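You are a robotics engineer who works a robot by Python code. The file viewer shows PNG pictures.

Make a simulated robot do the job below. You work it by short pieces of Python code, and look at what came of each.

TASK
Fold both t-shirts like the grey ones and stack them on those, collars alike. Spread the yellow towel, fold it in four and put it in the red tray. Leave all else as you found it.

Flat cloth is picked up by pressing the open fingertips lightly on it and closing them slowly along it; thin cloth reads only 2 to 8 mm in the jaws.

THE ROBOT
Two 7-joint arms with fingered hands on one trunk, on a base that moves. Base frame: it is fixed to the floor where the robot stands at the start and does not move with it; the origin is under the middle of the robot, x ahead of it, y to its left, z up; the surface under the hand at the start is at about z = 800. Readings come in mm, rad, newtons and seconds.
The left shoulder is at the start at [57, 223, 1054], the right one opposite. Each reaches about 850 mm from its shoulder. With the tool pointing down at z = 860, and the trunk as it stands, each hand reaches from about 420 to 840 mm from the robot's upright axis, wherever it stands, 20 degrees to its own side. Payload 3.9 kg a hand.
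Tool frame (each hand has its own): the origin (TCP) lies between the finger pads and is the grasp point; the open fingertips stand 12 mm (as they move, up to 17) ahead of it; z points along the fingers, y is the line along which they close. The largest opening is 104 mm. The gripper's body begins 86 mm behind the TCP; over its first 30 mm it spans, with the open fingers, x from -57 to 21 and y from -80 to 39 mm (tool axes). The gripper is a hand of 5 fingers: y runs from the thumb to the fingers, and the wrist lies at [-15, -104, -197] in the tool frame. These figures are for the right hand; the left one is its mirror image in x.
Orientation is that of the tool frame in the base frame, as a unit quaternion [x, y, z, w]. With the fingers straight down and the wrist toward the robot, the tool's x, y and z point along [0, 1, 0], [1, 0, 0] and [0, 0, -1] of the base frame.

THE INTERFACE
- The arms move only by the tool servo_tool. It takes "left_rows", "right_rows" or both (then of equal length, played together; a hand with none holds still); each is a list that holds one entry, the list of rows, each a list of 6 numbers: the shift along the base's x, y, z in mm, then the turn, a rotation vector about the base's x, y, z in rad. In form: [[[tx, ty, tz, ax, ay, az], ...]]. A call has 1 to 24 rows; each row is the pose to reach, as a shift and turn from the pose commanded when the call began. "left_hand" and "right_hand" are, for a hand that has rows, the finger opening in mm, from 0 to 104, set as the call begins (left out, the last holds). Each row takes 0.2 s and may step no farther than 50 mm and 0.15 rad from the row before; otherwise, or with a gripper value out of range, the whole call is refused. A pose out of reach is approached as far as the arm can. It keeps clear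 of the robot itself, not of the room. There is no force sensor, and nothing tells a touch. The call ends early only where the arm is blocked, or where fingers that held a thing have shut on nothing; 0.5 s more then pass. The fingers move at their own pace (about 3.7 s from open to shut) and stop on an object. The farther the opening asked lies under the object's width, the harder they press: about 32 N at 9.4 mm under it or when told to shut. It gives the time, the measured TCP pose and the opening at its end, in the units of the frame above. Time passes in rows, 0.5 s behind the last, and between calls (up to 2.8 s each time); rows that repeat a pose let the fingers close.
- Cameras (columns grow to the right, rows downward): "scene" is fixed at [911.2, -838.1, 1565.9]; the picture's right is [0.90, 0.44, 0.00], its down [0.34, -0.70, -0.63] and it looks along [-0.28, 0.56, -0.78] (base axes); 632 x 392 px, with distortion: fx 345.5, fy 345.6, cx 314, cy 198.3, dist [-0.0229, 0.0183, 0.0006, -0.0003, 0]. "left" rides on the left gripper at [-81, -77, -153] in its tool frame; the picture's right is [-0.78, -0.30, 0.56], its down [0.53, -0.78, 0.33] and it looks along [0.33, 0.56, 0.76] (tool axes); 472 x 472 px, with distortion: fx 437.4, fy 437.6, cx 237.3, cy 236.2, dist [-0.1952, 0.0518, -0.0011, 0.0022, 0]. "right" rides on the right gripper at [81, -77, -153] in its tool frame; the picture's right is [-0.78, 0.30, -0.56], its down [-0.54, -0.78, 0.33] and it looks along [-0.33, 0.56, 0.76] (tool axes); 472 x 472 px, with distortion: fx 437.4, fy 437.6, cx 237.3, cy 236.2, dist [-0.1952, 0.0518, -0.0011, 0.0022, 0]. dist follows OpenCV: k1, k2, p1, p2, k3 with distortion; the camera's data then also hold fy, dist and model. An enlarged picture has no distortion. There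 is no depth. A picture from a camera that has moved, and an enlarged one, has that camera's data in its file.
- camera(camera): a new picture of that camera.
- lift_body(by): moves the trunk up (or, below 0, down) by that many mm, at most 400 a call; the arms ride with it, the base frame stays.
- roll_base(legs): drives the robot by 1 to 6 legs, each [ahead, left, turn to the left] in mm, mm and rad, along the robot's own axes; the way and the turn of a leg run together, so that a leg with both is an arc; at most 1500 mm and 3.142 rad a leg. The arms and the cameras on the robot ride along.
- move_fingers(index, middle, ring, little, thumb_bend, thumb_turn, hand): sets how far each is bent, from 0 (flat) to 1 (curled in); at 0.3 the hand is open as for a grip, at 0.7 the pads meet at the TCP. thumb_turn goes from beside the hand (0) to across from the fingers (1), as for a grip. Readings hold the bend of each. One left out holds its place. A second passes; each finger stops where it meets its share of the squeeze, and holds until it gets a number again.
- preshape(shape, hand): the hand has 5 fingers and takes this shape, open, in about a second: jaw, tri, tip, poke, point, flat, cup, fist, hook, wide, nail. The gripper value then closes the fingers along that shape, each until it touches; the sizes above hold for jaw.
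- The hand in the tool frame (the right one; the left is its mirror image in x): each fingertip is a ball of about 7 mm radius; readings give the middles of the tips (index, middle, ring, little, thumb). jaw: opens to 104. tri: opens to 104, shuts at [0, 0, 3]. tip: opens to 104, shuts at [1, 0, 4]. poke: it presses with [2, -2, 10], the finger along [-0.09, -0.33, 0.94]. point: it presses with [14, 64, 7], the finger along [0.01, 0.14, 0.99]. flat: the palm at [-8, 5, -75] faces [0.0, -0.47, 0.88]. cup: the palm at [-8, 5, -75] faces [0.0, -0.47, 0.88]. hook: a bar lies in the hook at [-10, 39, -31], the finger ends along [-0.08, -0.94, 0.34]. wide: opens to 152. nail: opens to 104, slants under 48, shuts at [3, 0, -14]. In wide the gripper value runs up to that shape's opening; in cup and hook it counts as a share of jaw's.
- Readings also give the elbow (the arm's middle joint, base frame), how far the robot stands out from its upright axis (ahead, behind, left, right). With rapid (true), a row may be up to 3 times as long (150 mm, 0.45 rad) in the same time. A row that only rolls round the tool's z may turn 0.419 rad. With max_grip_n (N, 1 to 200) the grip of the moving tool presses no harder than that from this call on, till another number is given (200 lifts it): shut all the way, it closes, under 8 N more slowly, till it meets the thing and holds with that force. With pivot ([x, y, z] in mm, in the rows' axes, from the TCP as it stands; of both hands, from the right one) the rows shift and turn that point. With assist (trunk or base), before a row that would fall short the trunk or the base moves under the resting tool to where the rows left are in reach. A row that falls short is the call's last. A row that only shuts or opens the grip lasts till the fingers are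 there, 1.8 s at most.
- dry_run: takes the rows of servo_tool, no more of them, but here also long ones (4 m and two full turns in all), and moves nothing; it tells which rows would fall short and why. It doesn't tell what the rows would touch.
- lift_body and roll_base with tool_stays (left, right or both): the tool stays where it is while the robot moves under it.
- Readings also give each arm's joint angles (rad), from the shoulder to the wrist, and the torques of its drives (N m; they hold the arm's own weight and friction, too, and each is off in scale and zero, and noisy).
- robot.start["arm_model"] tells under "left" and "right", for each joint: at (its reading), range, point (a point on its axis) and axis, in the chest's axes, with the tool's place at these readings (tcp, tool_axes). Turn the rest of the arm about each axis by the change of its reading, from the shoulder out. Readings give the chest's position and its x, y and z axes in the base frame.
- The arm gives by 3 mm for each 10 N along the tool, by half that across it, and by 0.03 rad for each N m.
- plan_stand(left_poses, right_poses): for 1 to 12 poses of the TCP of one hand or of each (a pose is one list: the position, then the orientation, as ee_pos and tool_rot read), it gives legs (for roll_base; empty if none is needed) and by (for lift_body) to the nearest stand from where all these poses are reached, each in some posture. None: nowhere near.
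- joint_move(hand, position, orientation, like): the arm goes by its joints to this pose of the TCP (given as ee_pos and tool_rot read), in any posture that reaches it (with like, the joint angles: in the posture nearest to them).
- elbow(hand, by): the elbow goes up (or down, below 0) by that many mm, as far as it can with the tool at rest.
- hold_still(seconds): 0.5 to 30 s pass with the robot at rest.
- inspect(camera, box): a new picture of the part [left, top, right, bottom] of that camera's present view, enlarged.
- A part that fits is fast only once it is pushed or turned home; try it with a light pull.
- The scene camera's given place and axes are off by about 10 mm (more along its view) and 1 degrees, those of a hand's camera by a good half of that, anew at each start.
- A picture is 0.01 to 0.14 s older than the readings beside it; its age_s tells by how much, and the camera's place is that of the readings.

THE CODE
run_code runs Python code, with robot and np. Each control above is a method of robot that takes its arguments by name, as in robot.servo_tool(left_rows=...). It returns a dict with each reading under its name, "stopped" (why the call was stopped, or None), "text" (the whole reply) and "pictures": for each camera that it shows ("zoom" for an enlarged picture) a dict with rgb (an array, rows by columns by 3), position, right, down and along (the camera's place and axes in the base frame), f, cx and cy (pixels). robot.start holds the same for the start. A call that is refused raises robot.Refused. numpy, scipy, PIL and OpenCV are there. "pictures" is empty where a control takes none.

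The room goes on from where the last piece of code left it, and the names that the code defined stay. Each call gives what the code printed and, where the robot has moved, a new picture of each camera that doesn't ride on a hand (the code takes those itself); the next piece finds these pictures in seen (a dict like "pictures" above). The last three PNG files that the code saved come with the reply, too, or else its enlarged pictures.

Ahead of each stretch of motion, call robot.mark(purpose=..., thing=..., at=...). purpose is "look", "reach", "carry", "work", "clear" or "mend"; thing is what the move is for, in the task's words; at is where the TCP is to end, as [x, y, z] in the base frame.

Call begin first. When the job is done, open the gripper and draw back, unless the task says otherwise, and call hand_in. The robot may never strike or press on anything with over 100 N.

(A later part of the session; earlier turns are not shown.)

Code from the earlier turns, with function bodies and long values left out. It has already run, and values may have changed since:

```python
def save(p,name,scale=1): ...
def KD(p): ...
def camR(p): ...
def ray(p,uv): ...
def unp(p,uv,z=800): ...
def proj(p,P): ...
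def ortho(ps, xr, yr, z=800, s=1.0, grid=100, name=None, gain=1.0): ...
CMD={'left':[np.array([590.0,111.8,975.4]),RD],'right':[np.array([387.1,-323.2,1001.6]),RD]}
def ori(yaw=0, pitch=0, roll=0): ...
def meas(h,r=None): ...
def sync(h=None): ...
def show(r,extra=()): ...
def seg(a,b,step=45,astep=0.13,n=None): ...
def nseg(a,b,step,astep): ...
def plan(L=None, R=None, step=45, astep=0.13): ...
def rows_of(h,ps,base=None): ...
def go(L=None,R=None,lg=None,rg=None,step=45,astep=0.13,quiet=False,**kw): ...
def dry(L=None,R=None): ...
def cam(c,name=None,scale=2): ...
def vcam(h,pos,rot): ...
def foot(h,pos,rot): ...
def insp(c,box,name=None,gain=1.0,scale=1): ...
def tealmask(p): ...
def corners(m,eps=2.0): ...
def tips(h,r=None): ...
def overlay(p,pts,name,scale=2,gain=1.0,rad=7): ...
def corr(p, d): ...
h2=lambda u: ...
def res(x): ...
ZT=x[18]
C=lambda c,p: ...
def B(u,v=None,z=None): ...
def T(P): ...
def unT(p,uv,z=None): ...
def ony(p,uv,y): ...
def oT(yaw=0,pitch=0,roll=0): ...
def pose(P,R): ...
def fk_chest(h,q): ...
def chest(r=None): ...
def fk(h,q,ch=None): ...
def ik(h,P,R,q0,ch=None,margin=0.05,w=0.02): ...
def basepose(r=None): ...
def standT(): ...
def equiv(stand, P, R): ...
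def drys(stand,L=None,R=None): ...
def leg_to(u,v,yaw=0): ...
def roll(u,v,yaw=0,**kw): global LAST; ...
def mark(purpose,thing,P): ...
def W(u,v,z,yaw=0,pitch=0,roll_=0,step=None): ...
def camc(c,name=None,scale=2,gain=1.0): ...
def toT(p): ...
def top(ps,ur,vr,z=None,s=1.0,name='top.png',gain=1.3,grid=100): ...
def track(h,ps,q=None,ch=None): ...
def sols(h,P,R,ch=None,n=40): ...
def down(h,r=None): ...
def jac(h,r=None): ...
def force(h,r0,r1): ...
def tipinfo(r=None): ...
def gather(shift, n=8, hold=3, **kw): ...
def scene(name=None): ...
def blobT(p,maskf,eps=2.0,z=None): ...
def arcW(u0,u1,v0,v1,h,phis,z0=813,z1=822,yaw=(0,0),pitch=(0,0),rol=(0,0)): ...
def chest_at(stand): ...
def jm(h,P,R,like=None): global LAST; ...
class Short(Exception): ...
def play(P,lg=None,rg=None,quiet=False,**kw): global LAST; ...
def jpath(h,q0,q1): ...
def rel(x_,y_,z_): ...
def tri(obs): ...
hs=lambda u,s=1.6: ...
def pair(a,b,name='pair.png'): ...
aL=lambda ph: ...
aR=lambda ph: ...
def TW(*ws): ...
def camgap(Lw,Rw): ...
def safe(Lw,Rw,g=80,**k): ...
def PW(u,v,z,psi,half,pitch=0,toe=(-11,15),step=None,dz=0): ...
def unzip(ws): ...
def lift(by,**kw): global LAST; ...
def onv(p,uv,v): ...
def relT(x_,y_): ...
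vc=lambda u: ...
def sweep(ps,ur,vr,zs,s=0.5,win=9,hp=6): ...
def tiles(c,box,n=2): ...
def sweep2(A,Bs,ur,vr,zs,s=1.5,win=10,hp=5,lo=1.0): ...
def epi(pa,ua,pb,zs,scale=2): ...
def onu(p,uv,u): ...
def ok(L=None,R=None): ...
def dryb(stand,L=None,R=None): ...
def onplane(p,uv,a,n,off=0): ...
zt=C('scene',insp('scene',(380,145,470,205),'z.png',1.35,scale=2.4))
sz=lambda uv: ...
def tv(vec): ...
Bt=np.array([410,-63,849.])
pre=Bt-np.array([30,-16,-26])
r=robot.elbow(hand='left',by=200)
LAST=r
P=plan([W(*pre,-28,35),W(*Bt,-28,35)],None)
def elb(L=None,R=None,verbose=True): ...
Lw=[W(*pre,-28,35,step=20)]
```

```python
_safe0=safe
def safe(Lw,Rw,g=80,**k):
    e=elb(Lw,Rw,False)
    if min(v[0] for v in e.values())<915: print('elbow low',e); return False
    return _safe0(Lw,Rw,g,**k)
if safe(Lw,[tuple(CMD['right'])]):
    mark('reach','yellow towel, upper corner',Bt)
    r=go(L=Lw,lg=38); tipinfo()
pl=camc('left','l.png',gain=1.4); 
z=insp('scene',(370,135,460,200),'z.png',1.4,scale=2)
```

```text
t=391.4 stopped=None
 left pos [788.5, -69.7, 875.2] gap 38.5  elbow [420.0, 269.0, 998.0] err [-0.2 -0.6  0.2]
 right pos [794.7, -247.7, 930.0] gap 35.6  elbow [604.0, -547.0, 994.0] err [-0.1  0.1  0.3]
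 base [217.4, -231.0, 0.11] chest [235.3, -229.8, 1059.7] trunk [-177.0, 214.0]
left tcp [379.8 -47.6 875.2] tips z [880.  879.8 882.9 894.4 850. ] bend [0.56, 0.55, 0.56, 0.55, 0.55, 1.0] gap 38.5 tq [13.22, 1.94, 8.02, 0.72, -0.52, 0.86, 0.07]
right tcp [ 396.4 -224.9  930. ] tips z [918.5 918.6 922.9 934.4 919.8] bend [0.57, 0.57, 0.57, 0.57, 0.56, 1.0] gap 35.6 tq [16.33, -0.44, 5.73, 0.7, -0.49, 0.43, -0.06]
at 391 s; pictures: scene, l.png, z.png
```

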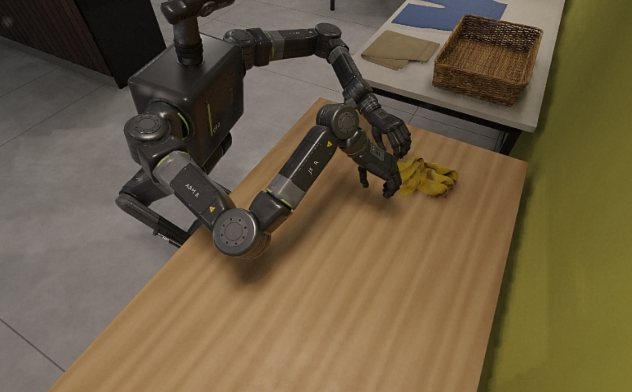

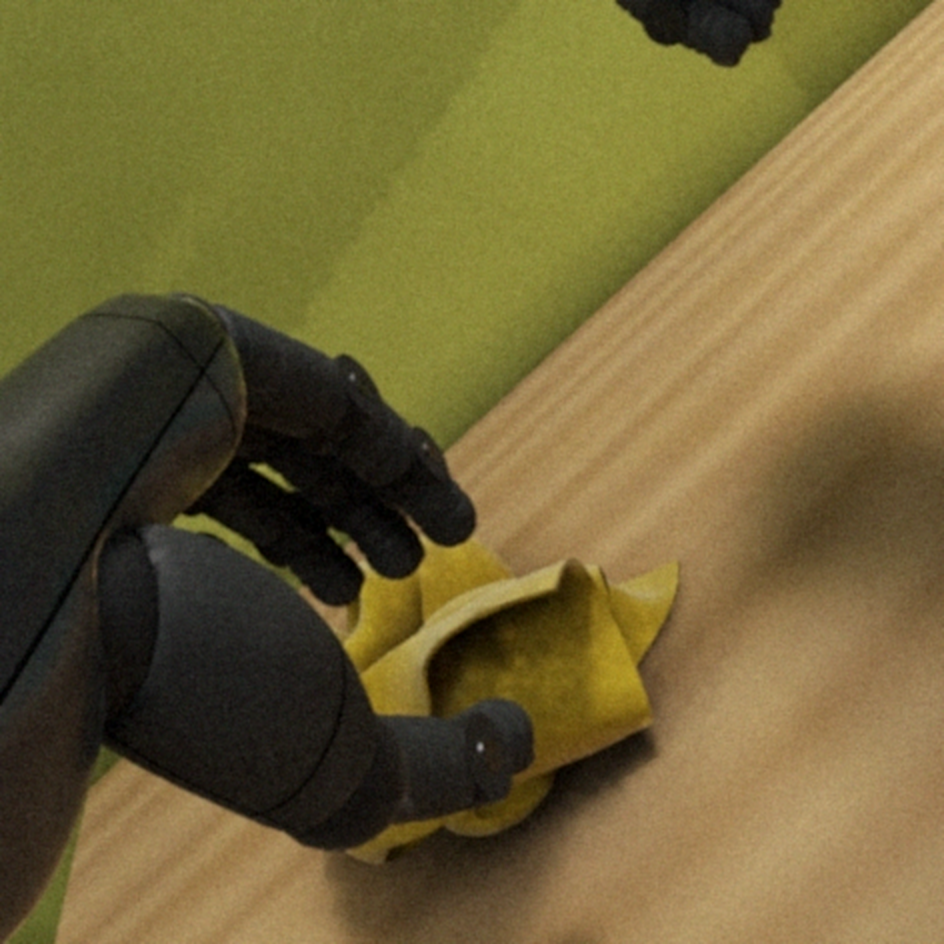

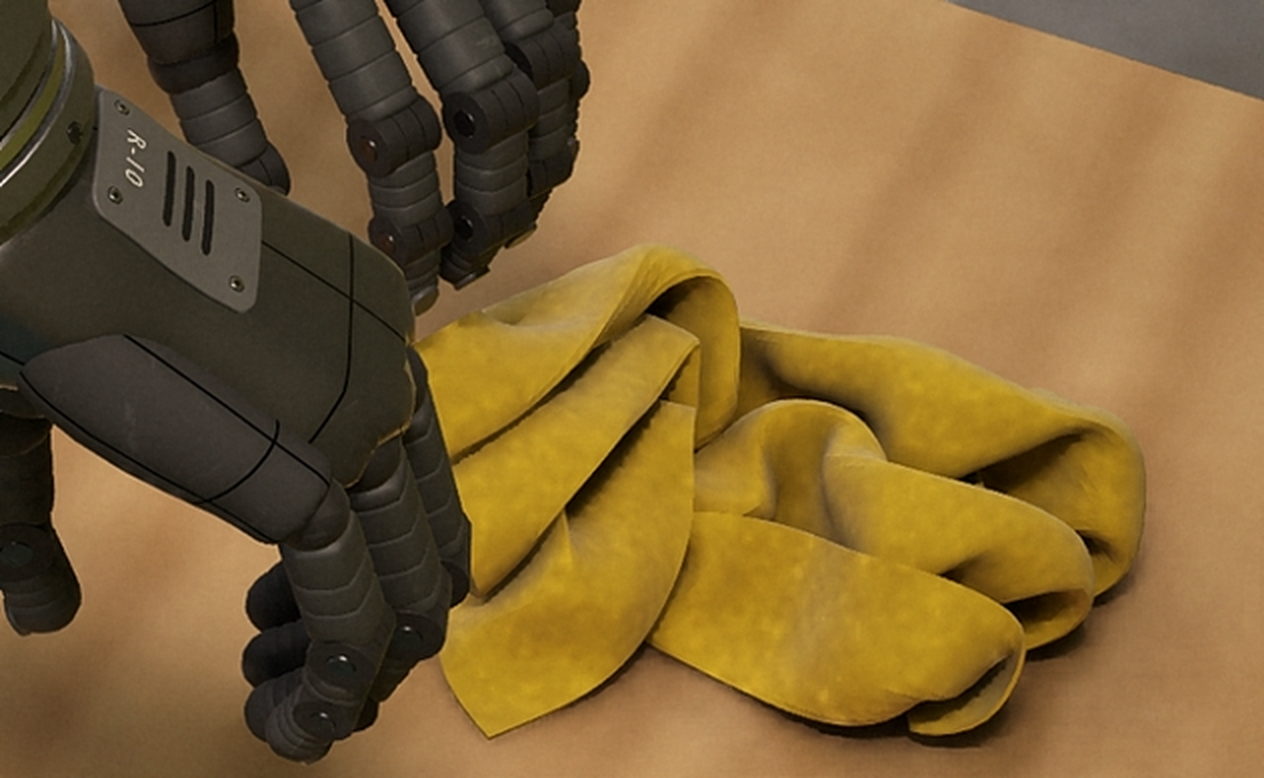

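```python
print('B',tri([(pl,h2((558,592))),(zt,sz((237,338)))]))
Lw=[W(*Bt,-28,35,step=14)]
L2=[W(402,-50,868,-26,33,step=12),W(392,0,895,-20,25,step=25),W(388,62,905,-14,18,step=25)]
if safe(Lw+L2,[tuple(CMD['right'])]*4):
    r=go(L=Lw,quiet=True)
    pl0=camc('left','l0.png',gain=1.4)
    r=play({'left':[tuple(CMD['left'])]*8},lg=0,quiet=True); tipinfo()
    mark('work','yellow towel, spread',(388,62,905))
    r=go(L=L2,quiet=True); tipinfo()
pl=camc('left','l.png',gain=1.4); pr=camc('right','r.png',gain=1.3)
```

```text
B (array([392. , -70.5, 856.8]), [0.1, 0.1])
left tcp [410.1 -63.1 850.3] tips z [840.2 841.3 843.7 853.6 839.2] bend [0.71, 0.71, 0.72, 0.72, 0.7, 1.0] gap 0.0 tq [14.61, 1.48, 7.61, 0.64, -0.24, 0.68, -0.03]
right tcp [ 396.6 -225.   929.7] tips z [918.2 918.3 922.6 934.1 919.5] bend [0.57, 0.57, 0.57, 0.57, 0.56, 1.0] gap 35.6 tq [16.39, -0.76, 5.88, 0.68, -0.51, 0.41, -0.04]
left tcp [387.9  61.7 906.1] tips z [896.  894.6 899.5 910.6 896.8] bend [0.71, 0.69, 0.72, 0.72, 0.7, 1.0] gap 0.0 tq [14.29, -0.91, 8.3, -0.5, -0.52, 0.82, 0.04]
right tcp [ 396.7 -224.7  929.6] tips z [918.1 918.2 922.5 934.  919.4] bend [0.57, 0.57, 0.57, 0.57, 0.56, 1.0] gap 35.6 tq [16.62, -1.15, 5.77, 0.88, -0.49, 0.38, -0.03]
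at 399 s; pictures: scene, l0.png, l.png, r.png
```

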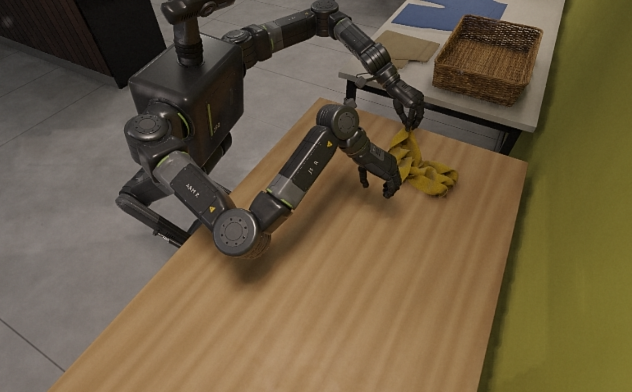

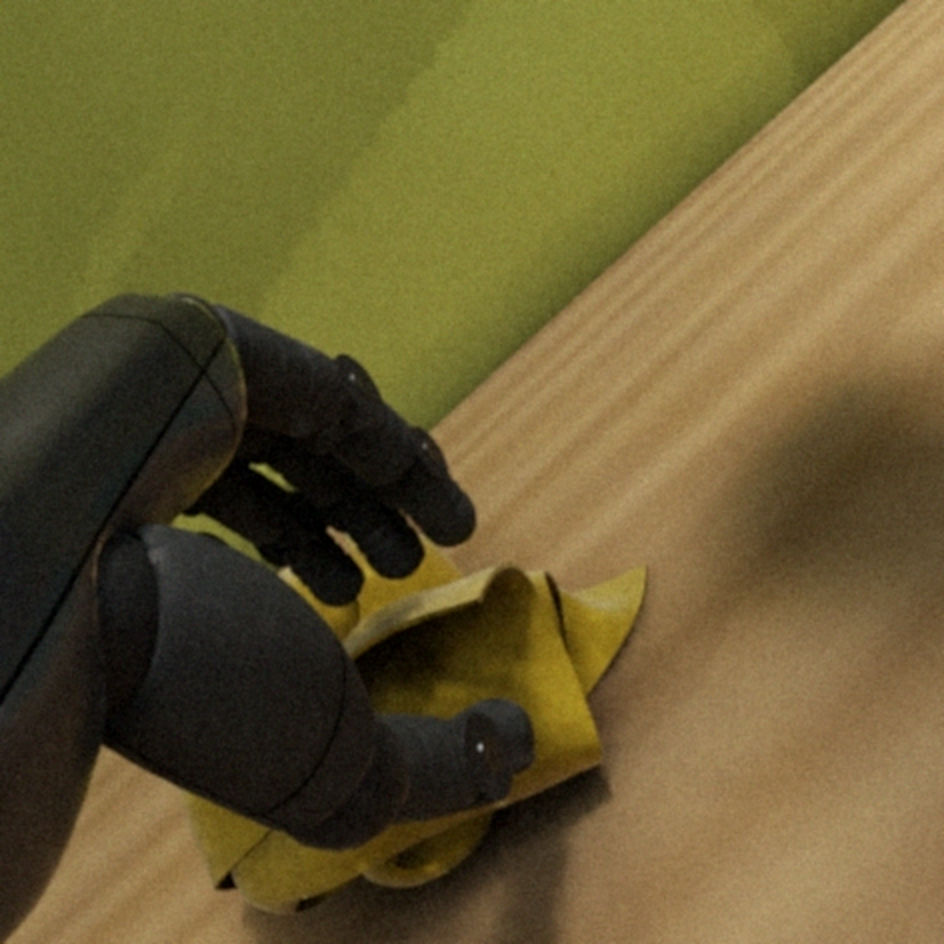

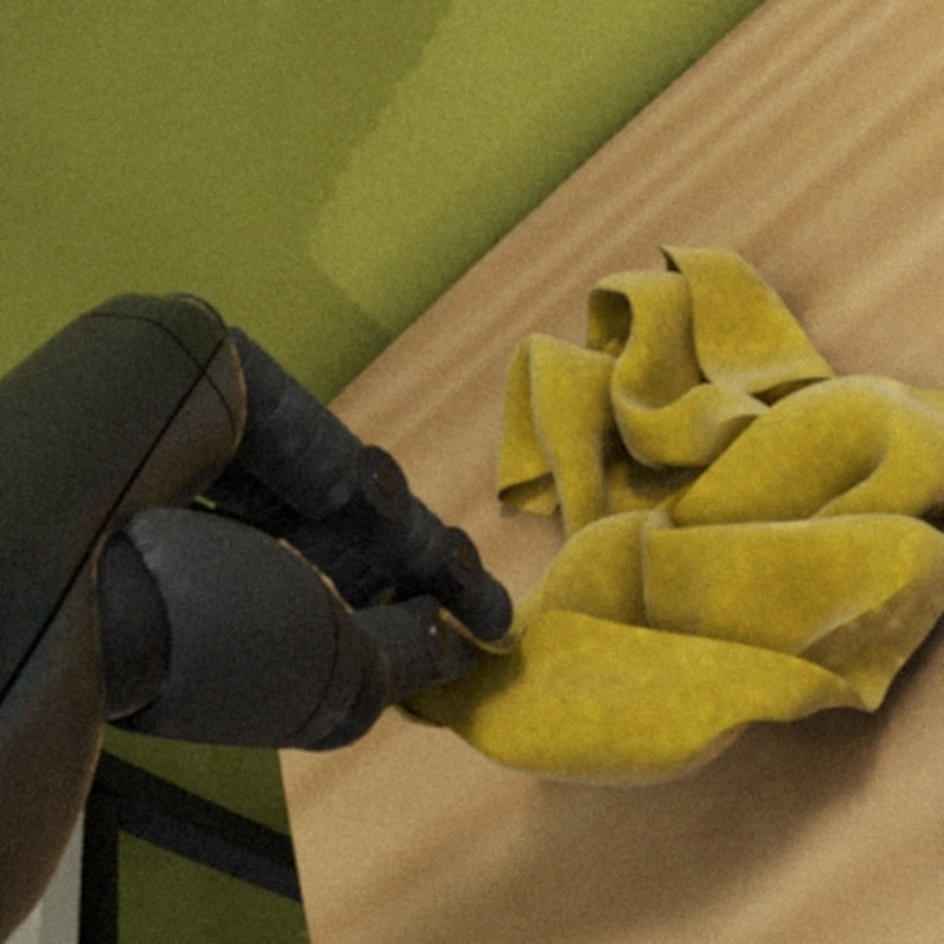

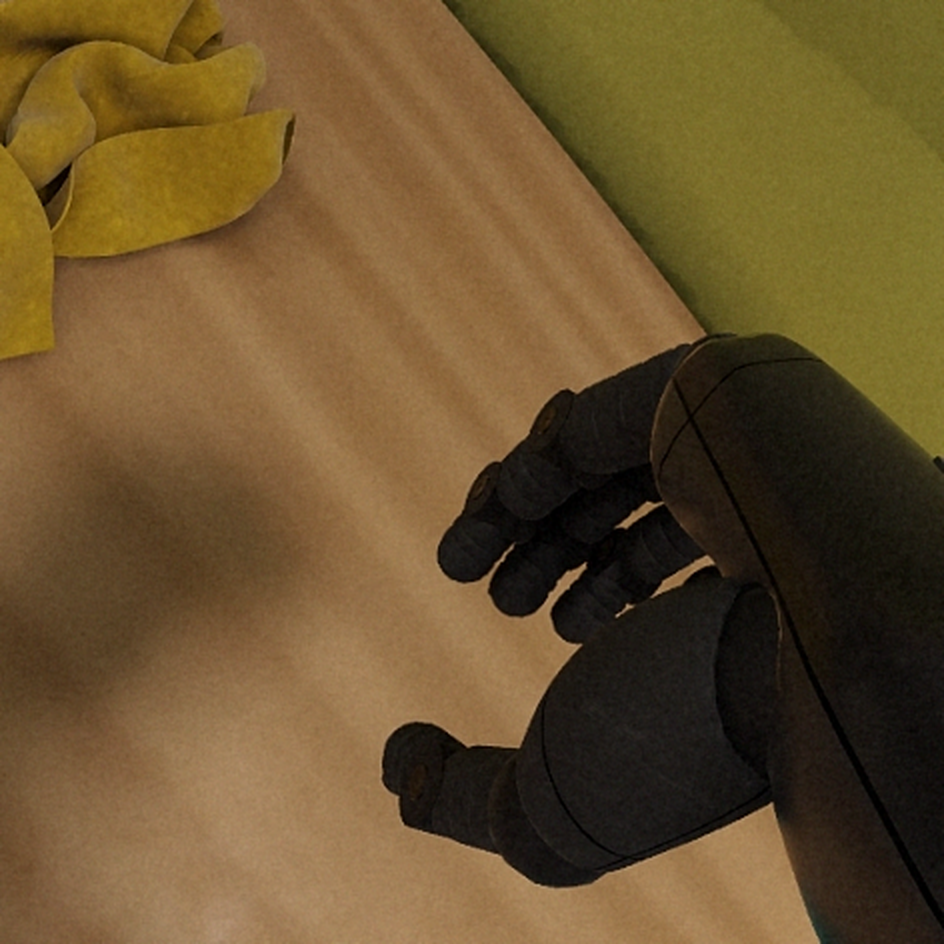

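```python
A=np.ravel(unT(pr,h2((54,349)),801)); print(A)
Rw=[W(A[0]-6,A[1]-2,870,18,0)]
if safe([tuple(CMD['left'])],Rw):
    mark('reach','yellow towel, second corner',(A[0],A[1]+18,809))
    r=go(R=Rw,rg=36)
pr=camc('right','r.png',gain=1.3)
top([pr],(330,560),(-180,60),s=3.5,grid=50,z=ZT+2,gain=1.5)
```

```text
[426.61 -82.82 801.  ]
t=400.8 stopped=None
 left pos [802.4, 38.6, 906.4] gap 0.0  elbow [409.0, 281.0, 1069.0] err [-0.7 -0.6  1.4]
 right pos [826.8, -109.8, 869.9] gap 36.7  elbow [617.0, -422.0, 984.0] err [-0.3 -0.5 -0.1]
 base [217.4, -231.1, 0.11] chest [235.5, -229.1, 1059.7] trunk [-177.0, 214.0]
at 401 s; pictures: scene, r.png, top.png
```

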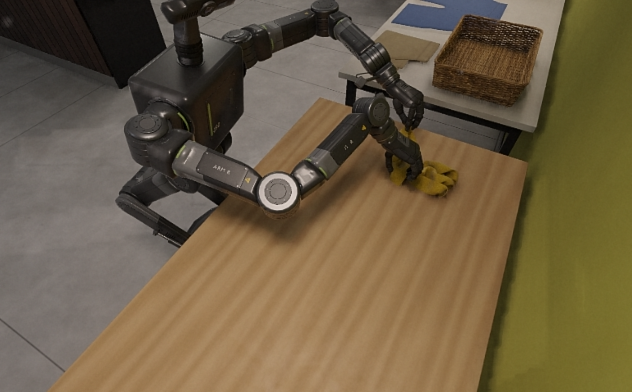

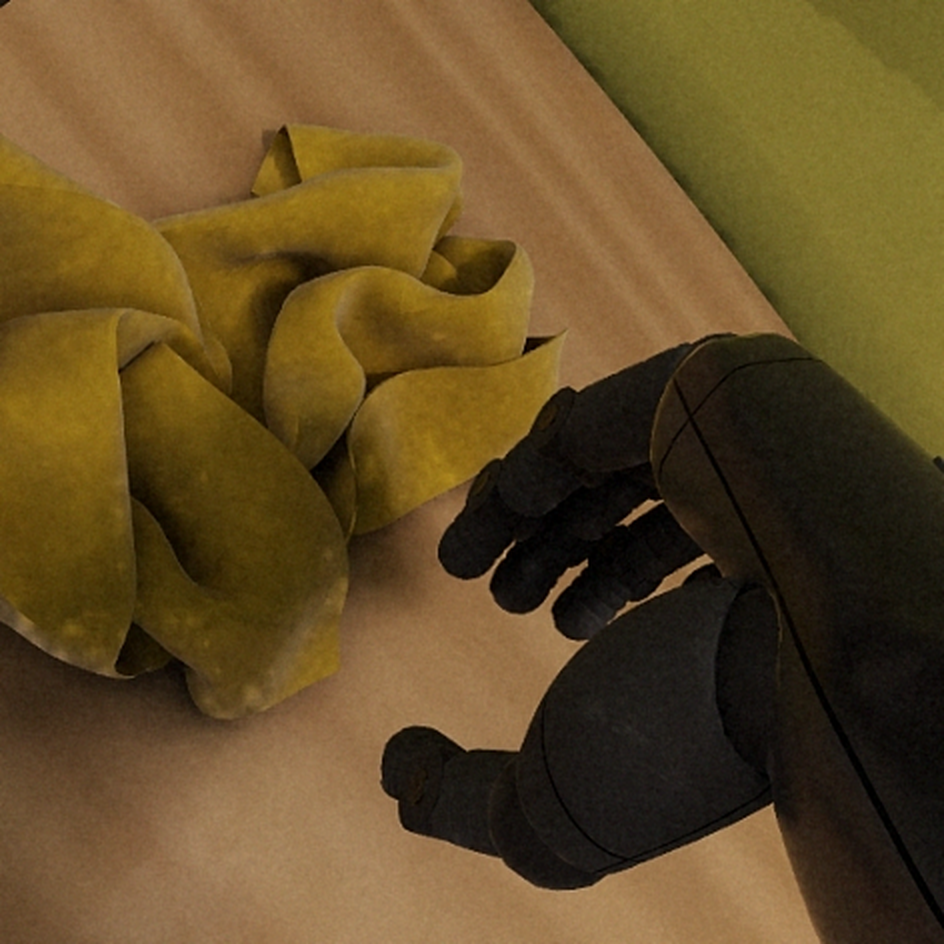

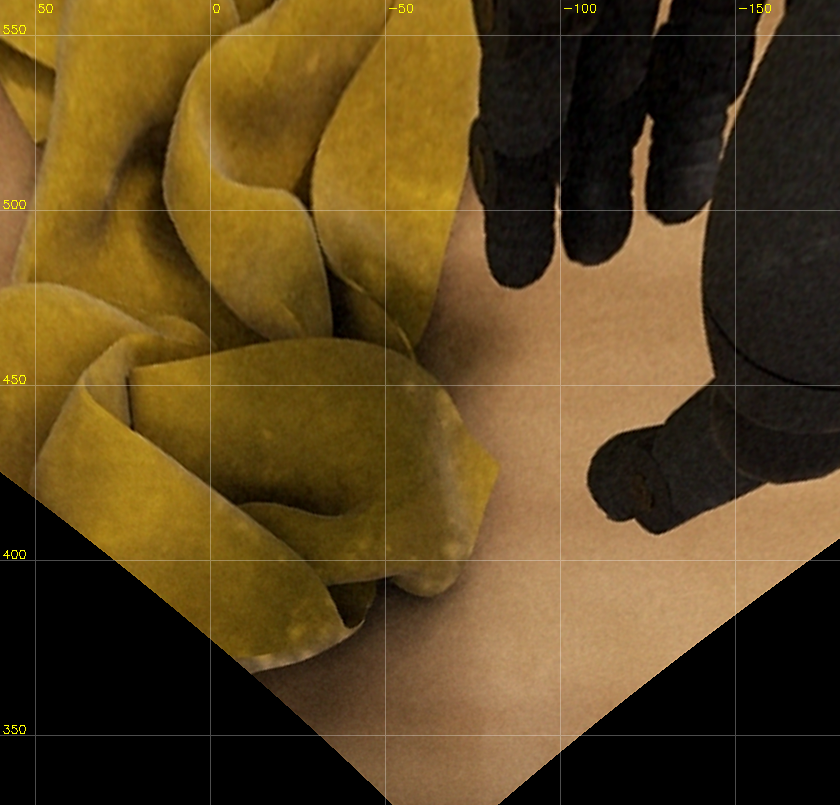

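```python
Rw=[W(426,-70,836,12,0,step=20),W(426,-68,809,12,0,step=10)]
if safe([tuple(CMD['left'])]*2,Rw):
    r=go(R=Rw,rg=36,quiet=True); tipinfo()
    r=gather({'right':0},n=6,hold=4,quiet=True); tipinfo()
    mark('work','yellow towel, spread',(405,-125,905))
    r=go(R=[W(424,-72,830,12,0,step=8),W(405,-118,900,14,14,step=25)],quiet=True); tipinfo()
pl=camc('left','l.png',gain=1.4); pr=camc('right','r.png',gain=1.3)
z=insp('scene',(340,90,480,210),'z.png',1.4,scale=2)
```

```text
left tcp [386.9  61.9 906.8] tips z [897.4 895.3 900.2 911.3 897.5] bend [0.71, 0.69, 0.72, 0.72, 0.7, 1.0] gap 0.0 tq [13.71, -1.05, 7.81, -1.19, -0.4, 0.92, 0.01]
right tcp [425.8 -67.4 811.7] tips z [800.6 801.4 804.5 816.6 801.6] bend [0.56, 0.56, 0.56, 0.56, 0.56, 1.0] gap 37.1 tq [15.26, -3.15, 4.07, 1.35, -0.19, 0.17, -0.16]
left tcp [387.1  61.6 906.2] tips z [896.8 894.7 899.6 910.7 896.9] bend [0.71, 0.69, 0.72, 0.72, 0.7, 1.0] gap 0.0 tq [14.29, -0.83, 8.13, -0.94, -0.43, 0.85, -0.02]
right tcp [425.8 -66.8 811.7] tips z [799.8 802.4 804.7 816.1 802.8] bend [0.69, 0.73, 0.72, 0.72, 0.7, 1.0] gap 0.0 tq [15.04, -2.29, 3.44, 0.99, -0.29, 0.07, -0.04]
left tcp [387.6  62.2 905.7] tips z [896.3 894.2 899.1 910.2 896.4] bend [0.71, 0.69, 0.72, 0.72, 0.7, 1.0] gap 0.0 tq [13.96, -0.24, 7.9, -0.75, -0.44, 0.8, 0.02]
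right tcp [ 404.8 -117.2  899.6] tips z [888.8 889.2 892.2 904.1 890.3] bend [0.69, 0.73, 0.72, 0.72, 0.7, 1.0] gap 0.0 tq [16.91, -2.2, 5.99, 1.28, -0.72, 0.19, -0.03]
at 409 s; pictures: scene, l.png, r.png, z.png
```

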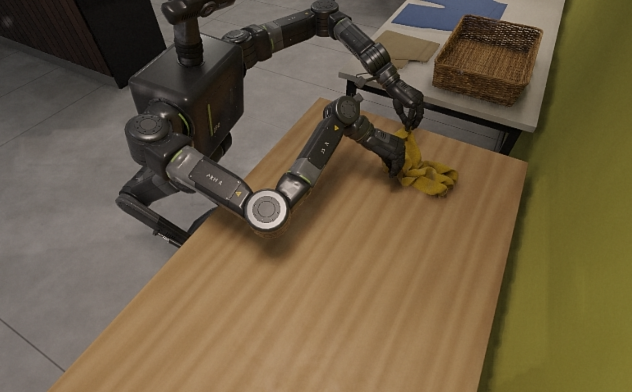

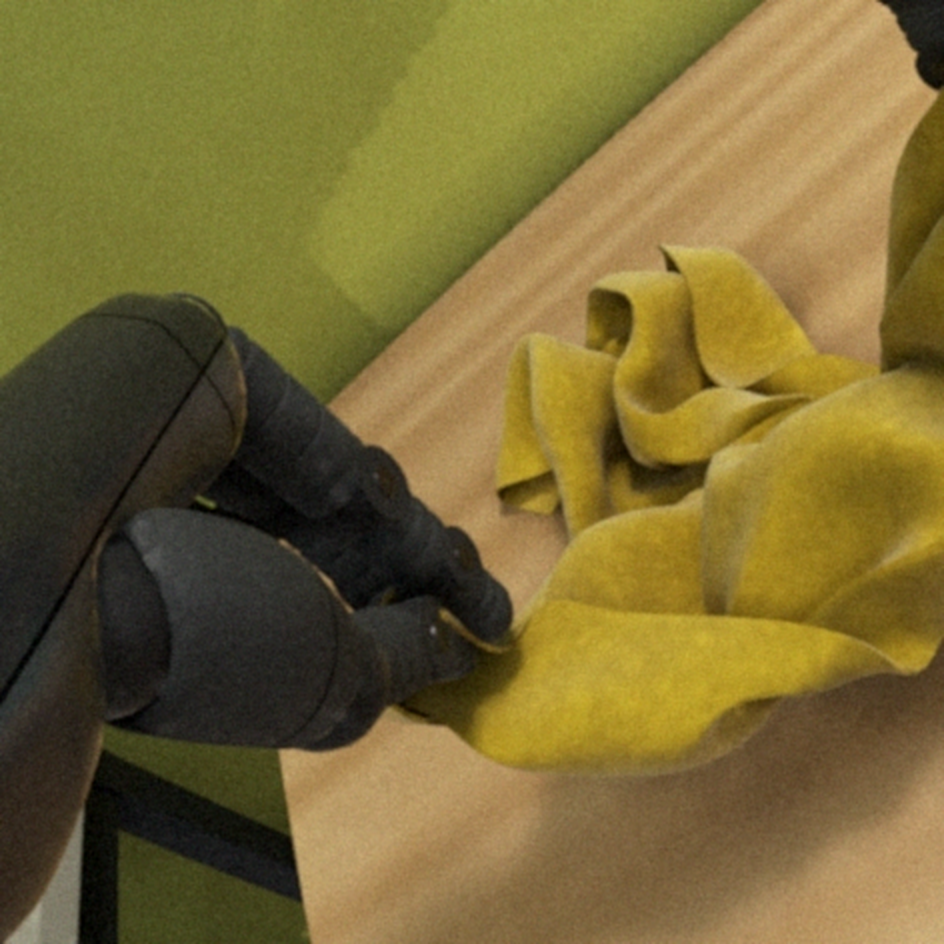

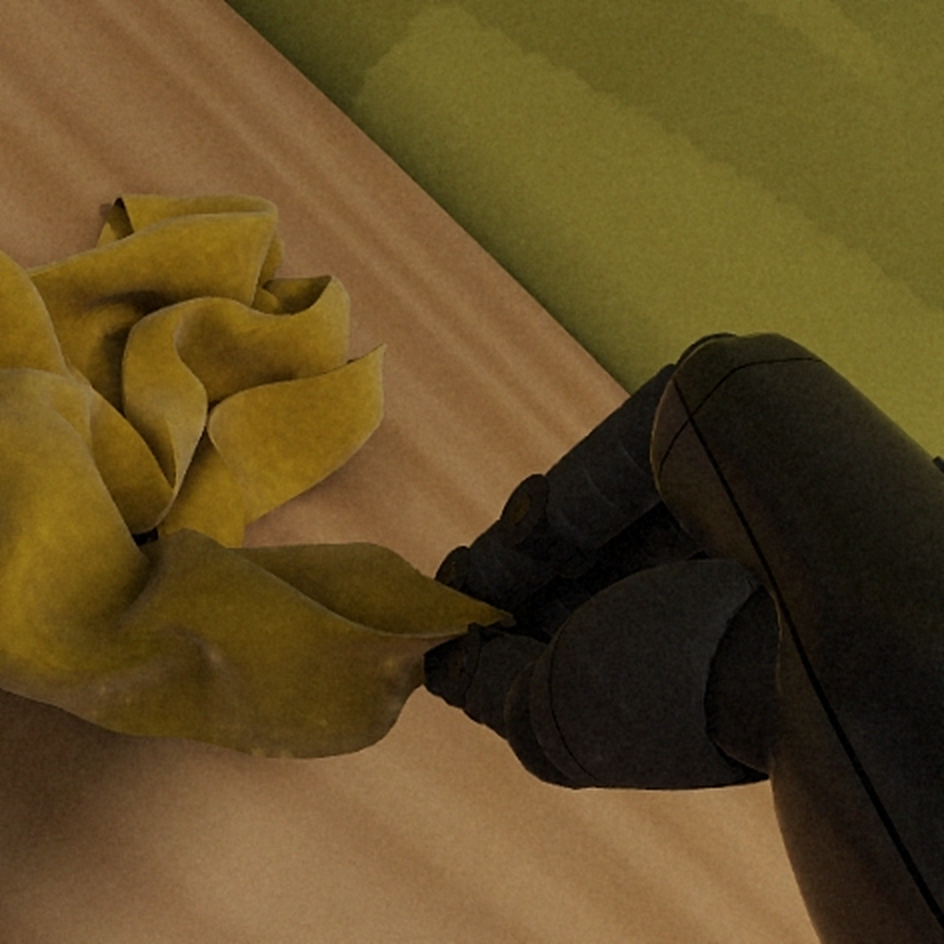

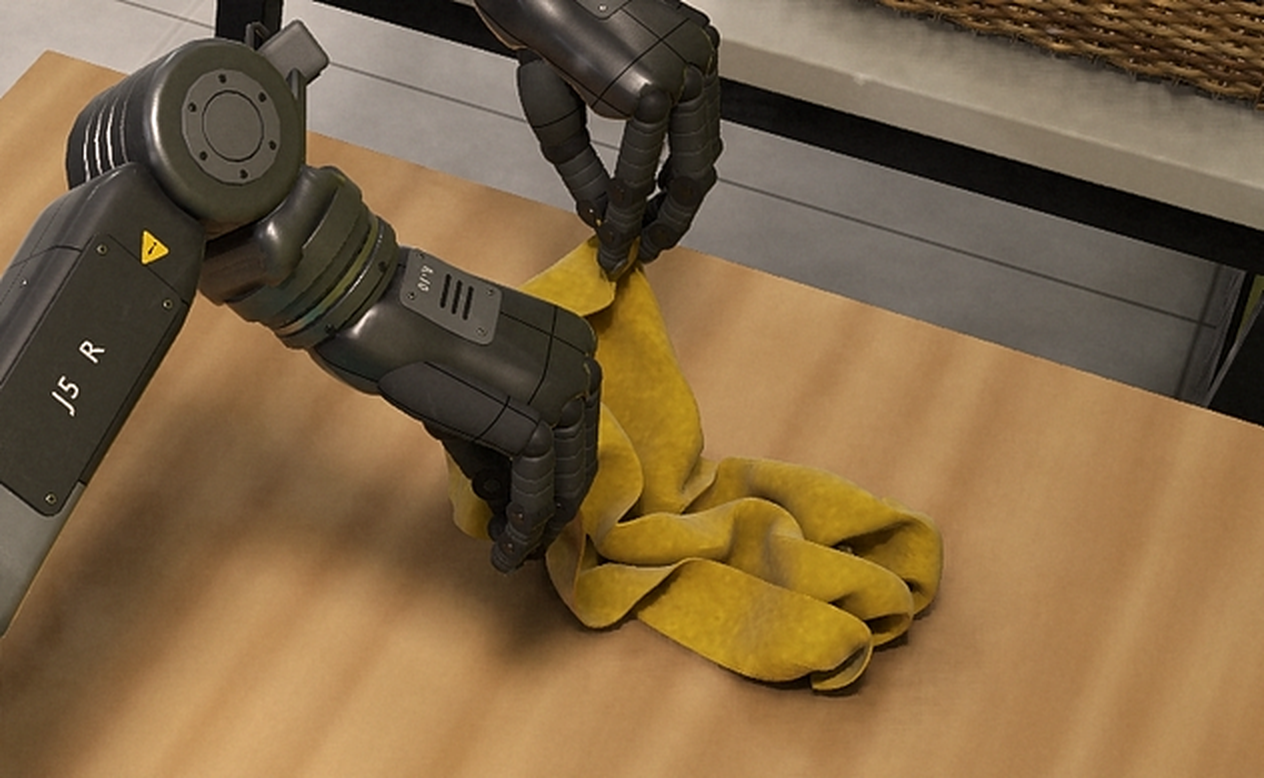

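```python
Lw,Rw=unzip([PW(420,-50,960,6,108,15,toe=(-14,10)),PW(440,-90,1040,8,120,15,toe=(-12,10))])
if safe(Lw,Rw):
    mark('work','yellow towel, spread',(440,-90,1040))
    r=go(L=Lw,R=Rw,step=30)
pl=camc('left','l.png',gain=1.4); pr=camc('right','r.png',gain=1.3)
z=insp('scene',(330,30,530,230),'z.png',1.4,scale=2)
```

```text
t=411.3 stopped=None
 left pos [836.3, 4.3, 1040.9] gap 0.0  elbow [462.0, 230.0, 1136.0] err [-0.1  0.3  0.9]
 right pos [856.3, -234.3, 1039.9] gap 0.0  elbow [615.0, -527.0, 1045.0] err [ 0.5  0.9 -0.1]
 base [217.4, -231.1, 0.11] chest [235.8, -229.5, 1059.9] trunk [-177.0, 214.0]
at 412 s; pictures: scene, l.png, r.png, z.png
```

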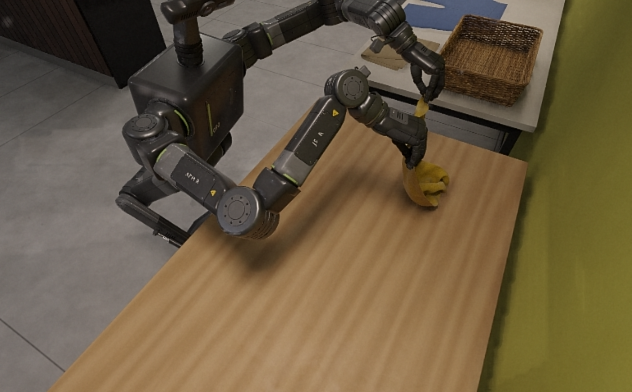

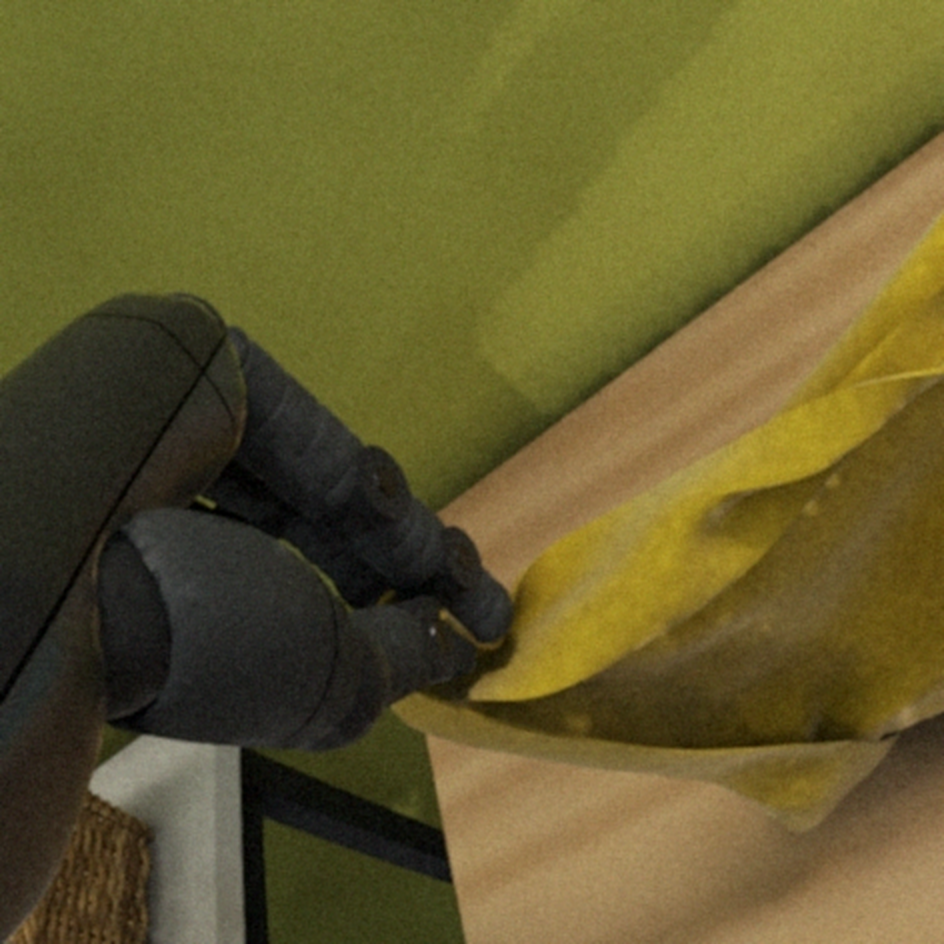

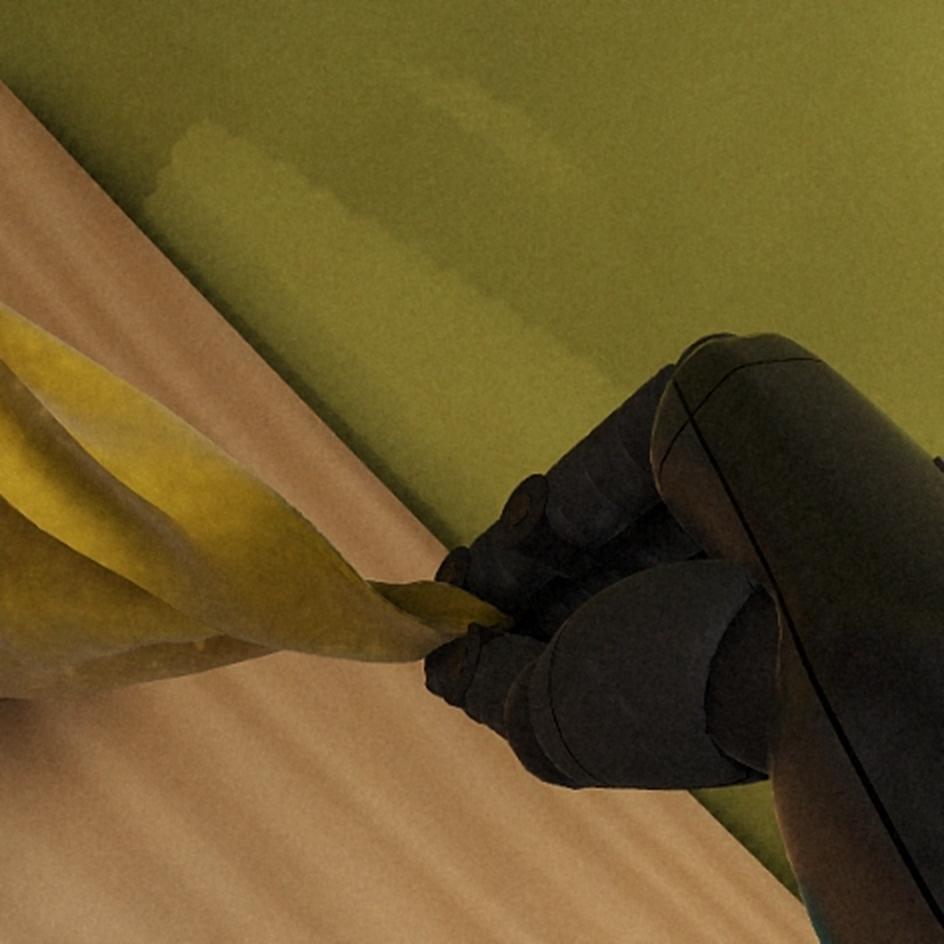

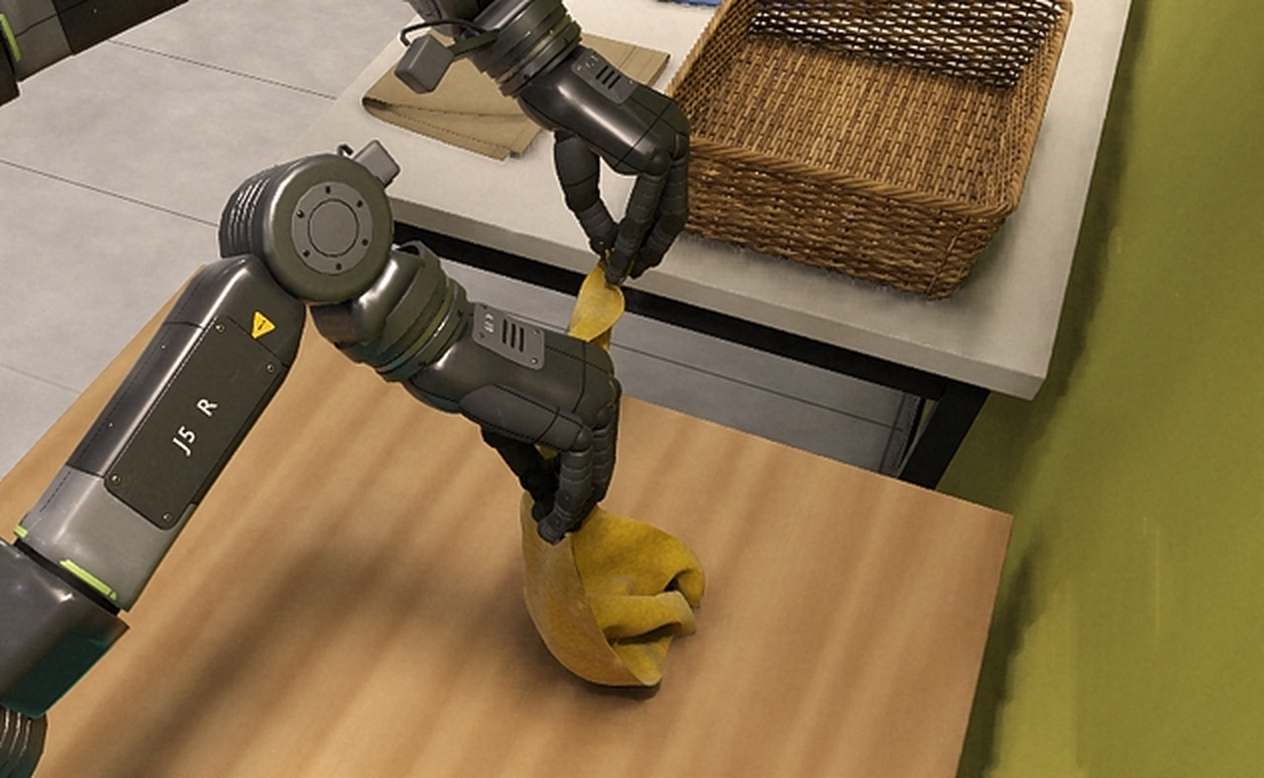

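```python
a=T(meas('left')[0])[:2]; b=T(meas('right')[0])[:2]; n=np.array([(a-b)[1],-(a-b)[0]]); n/=np.linalg.norm(n); print(a,b,n)
for uv in [(470,690),(560,690),(700,590),(800,490),(900,405),(940,380)]:
    print('L',uv,[onplane(pl,h2(uv),a,n,o) for o in(-15,0,15)])
for uv in [(400,655),(280,650),(180,560),(100,480),(5,370)]:
    print('R',uv,[onplane(pr,h2(uv),a,n,o) for o in(-15,0,15)])
```

```text
[423.18  29.09] [ 457.1  -207.93] [0.99 0.14]
L (470, 690) [array([ 408.,   30., 1038.]), array([ 422.,   40., 1022.]), array([ 435.,   50., 1005.])]
L (560, 690) [array([ 409.,   19., 1020.]), array([ 423.,   28., 1001.]), array([437.,  36., 982.])]
L (700, 590) [array([ 415.,  -17., 1016.]), array([429., -13., 996.]), array([444.,  -9., 977.])]
L (800, 490) [array([ 419.,  -45., 1019.]), array([ 434.,  -45., 1000.]), array([449., -45., 981.])]
L (900, 405) [array([ 422.,  -72., 1018.]), array([438., -75., 999.]), array([454., -79., 980.])]
L (940, 380) [array([ 424.,  -82., 1016.]), array([440., -87., 996.]), array([456., -91., 977.])]
R (400, 655) [array([ 440., -197., 1041.]), array([ 456., -202., 1024.]), array([ 472., -206., 1006.])]
R (280, 650) [array([ 438., -181., 1018.]), array([ 453., -183.,  997.]), array([ 469., -185.,  976.])]
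R (180, 560) [array([ 434., -152., 1021.]), array([ 449., -150., 1000.]), array([ 464., -148.,  980.])]
R (100, 480) [array([ 431., -129., 1024.]), array([ 445., -124., 1004.]), array([ 460., -119.,  985.])]
R (5, 370) [array([ 427., -101., 1031.]), array([ 441.,  -93., 1013.]), array([455., -84., 994.])]
at 412 s; pictures: none, as the robot has not moved
```

```python
st,yw=standT(); c=relT(630,0)
Lw,Rw=unzip([PW(c[0],c[1],1075,yw,138,15,toe=(-10,10))])
if safe(Lw,Rw):
    mark('work','yellow towel, spread',(430,-560,1225))
    r=go(L=Lw,R=Rw,step=20,quiet=True)
    r=lift(150)
    roll(-200,-560,0)
pl=camc('left','l.png',gain=1.4); pr=camc('right','r.png',gain=1.3)
z=insp('scene',(250,60,560,392),'z.png',1.4,scale=2)
```

```text
t=416.0 stopped=None
 left pos [828.9, -32.5, 1226.3] gap 0.0  elbow [486.0, 161.0, 1222.0] err [0. 0. 0.]
 right pos [858.8, -294.0, 1223.7] gap 0.0  elbow [575.0, -519.0, 1177.0] err [0. 0. 0.]
 base [217.5, -231.1, 0.11] chest [194.3, -234.9, 1212.8] trunk [-327.0, 64.0]
 chest axes [[0.9936, 0.1116, -0.0193], [-0.1116, 0.9937, -0.0001], [0.0192, 0.0022, 0.9998]]
[array([ 417.9,   -8.1, 1226.3]), array([ 463.1, -267.4, 1223.7])]
t=419.0 stopped=None
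 left pos [815.9, -454.1, 1227.3] gap 0.0  elbow [511.0, -206.0, 1222.0] err [0. 0. 0.]
 right pos [800.9, -717.5, 1224.9] gap 0.0  elbow [484.0, -892.0, 1177.0] err [0. 0. 0.]
 base [179.8, -548.7, -0.056] chest [156.3, -546.8, 1212.8] trunk [-327.0, 64.0]
stand (array([-199.9, -561.3]), np.float64(0.14))
at 421 s; pictures: scene, l.png, r.png, z.png
```

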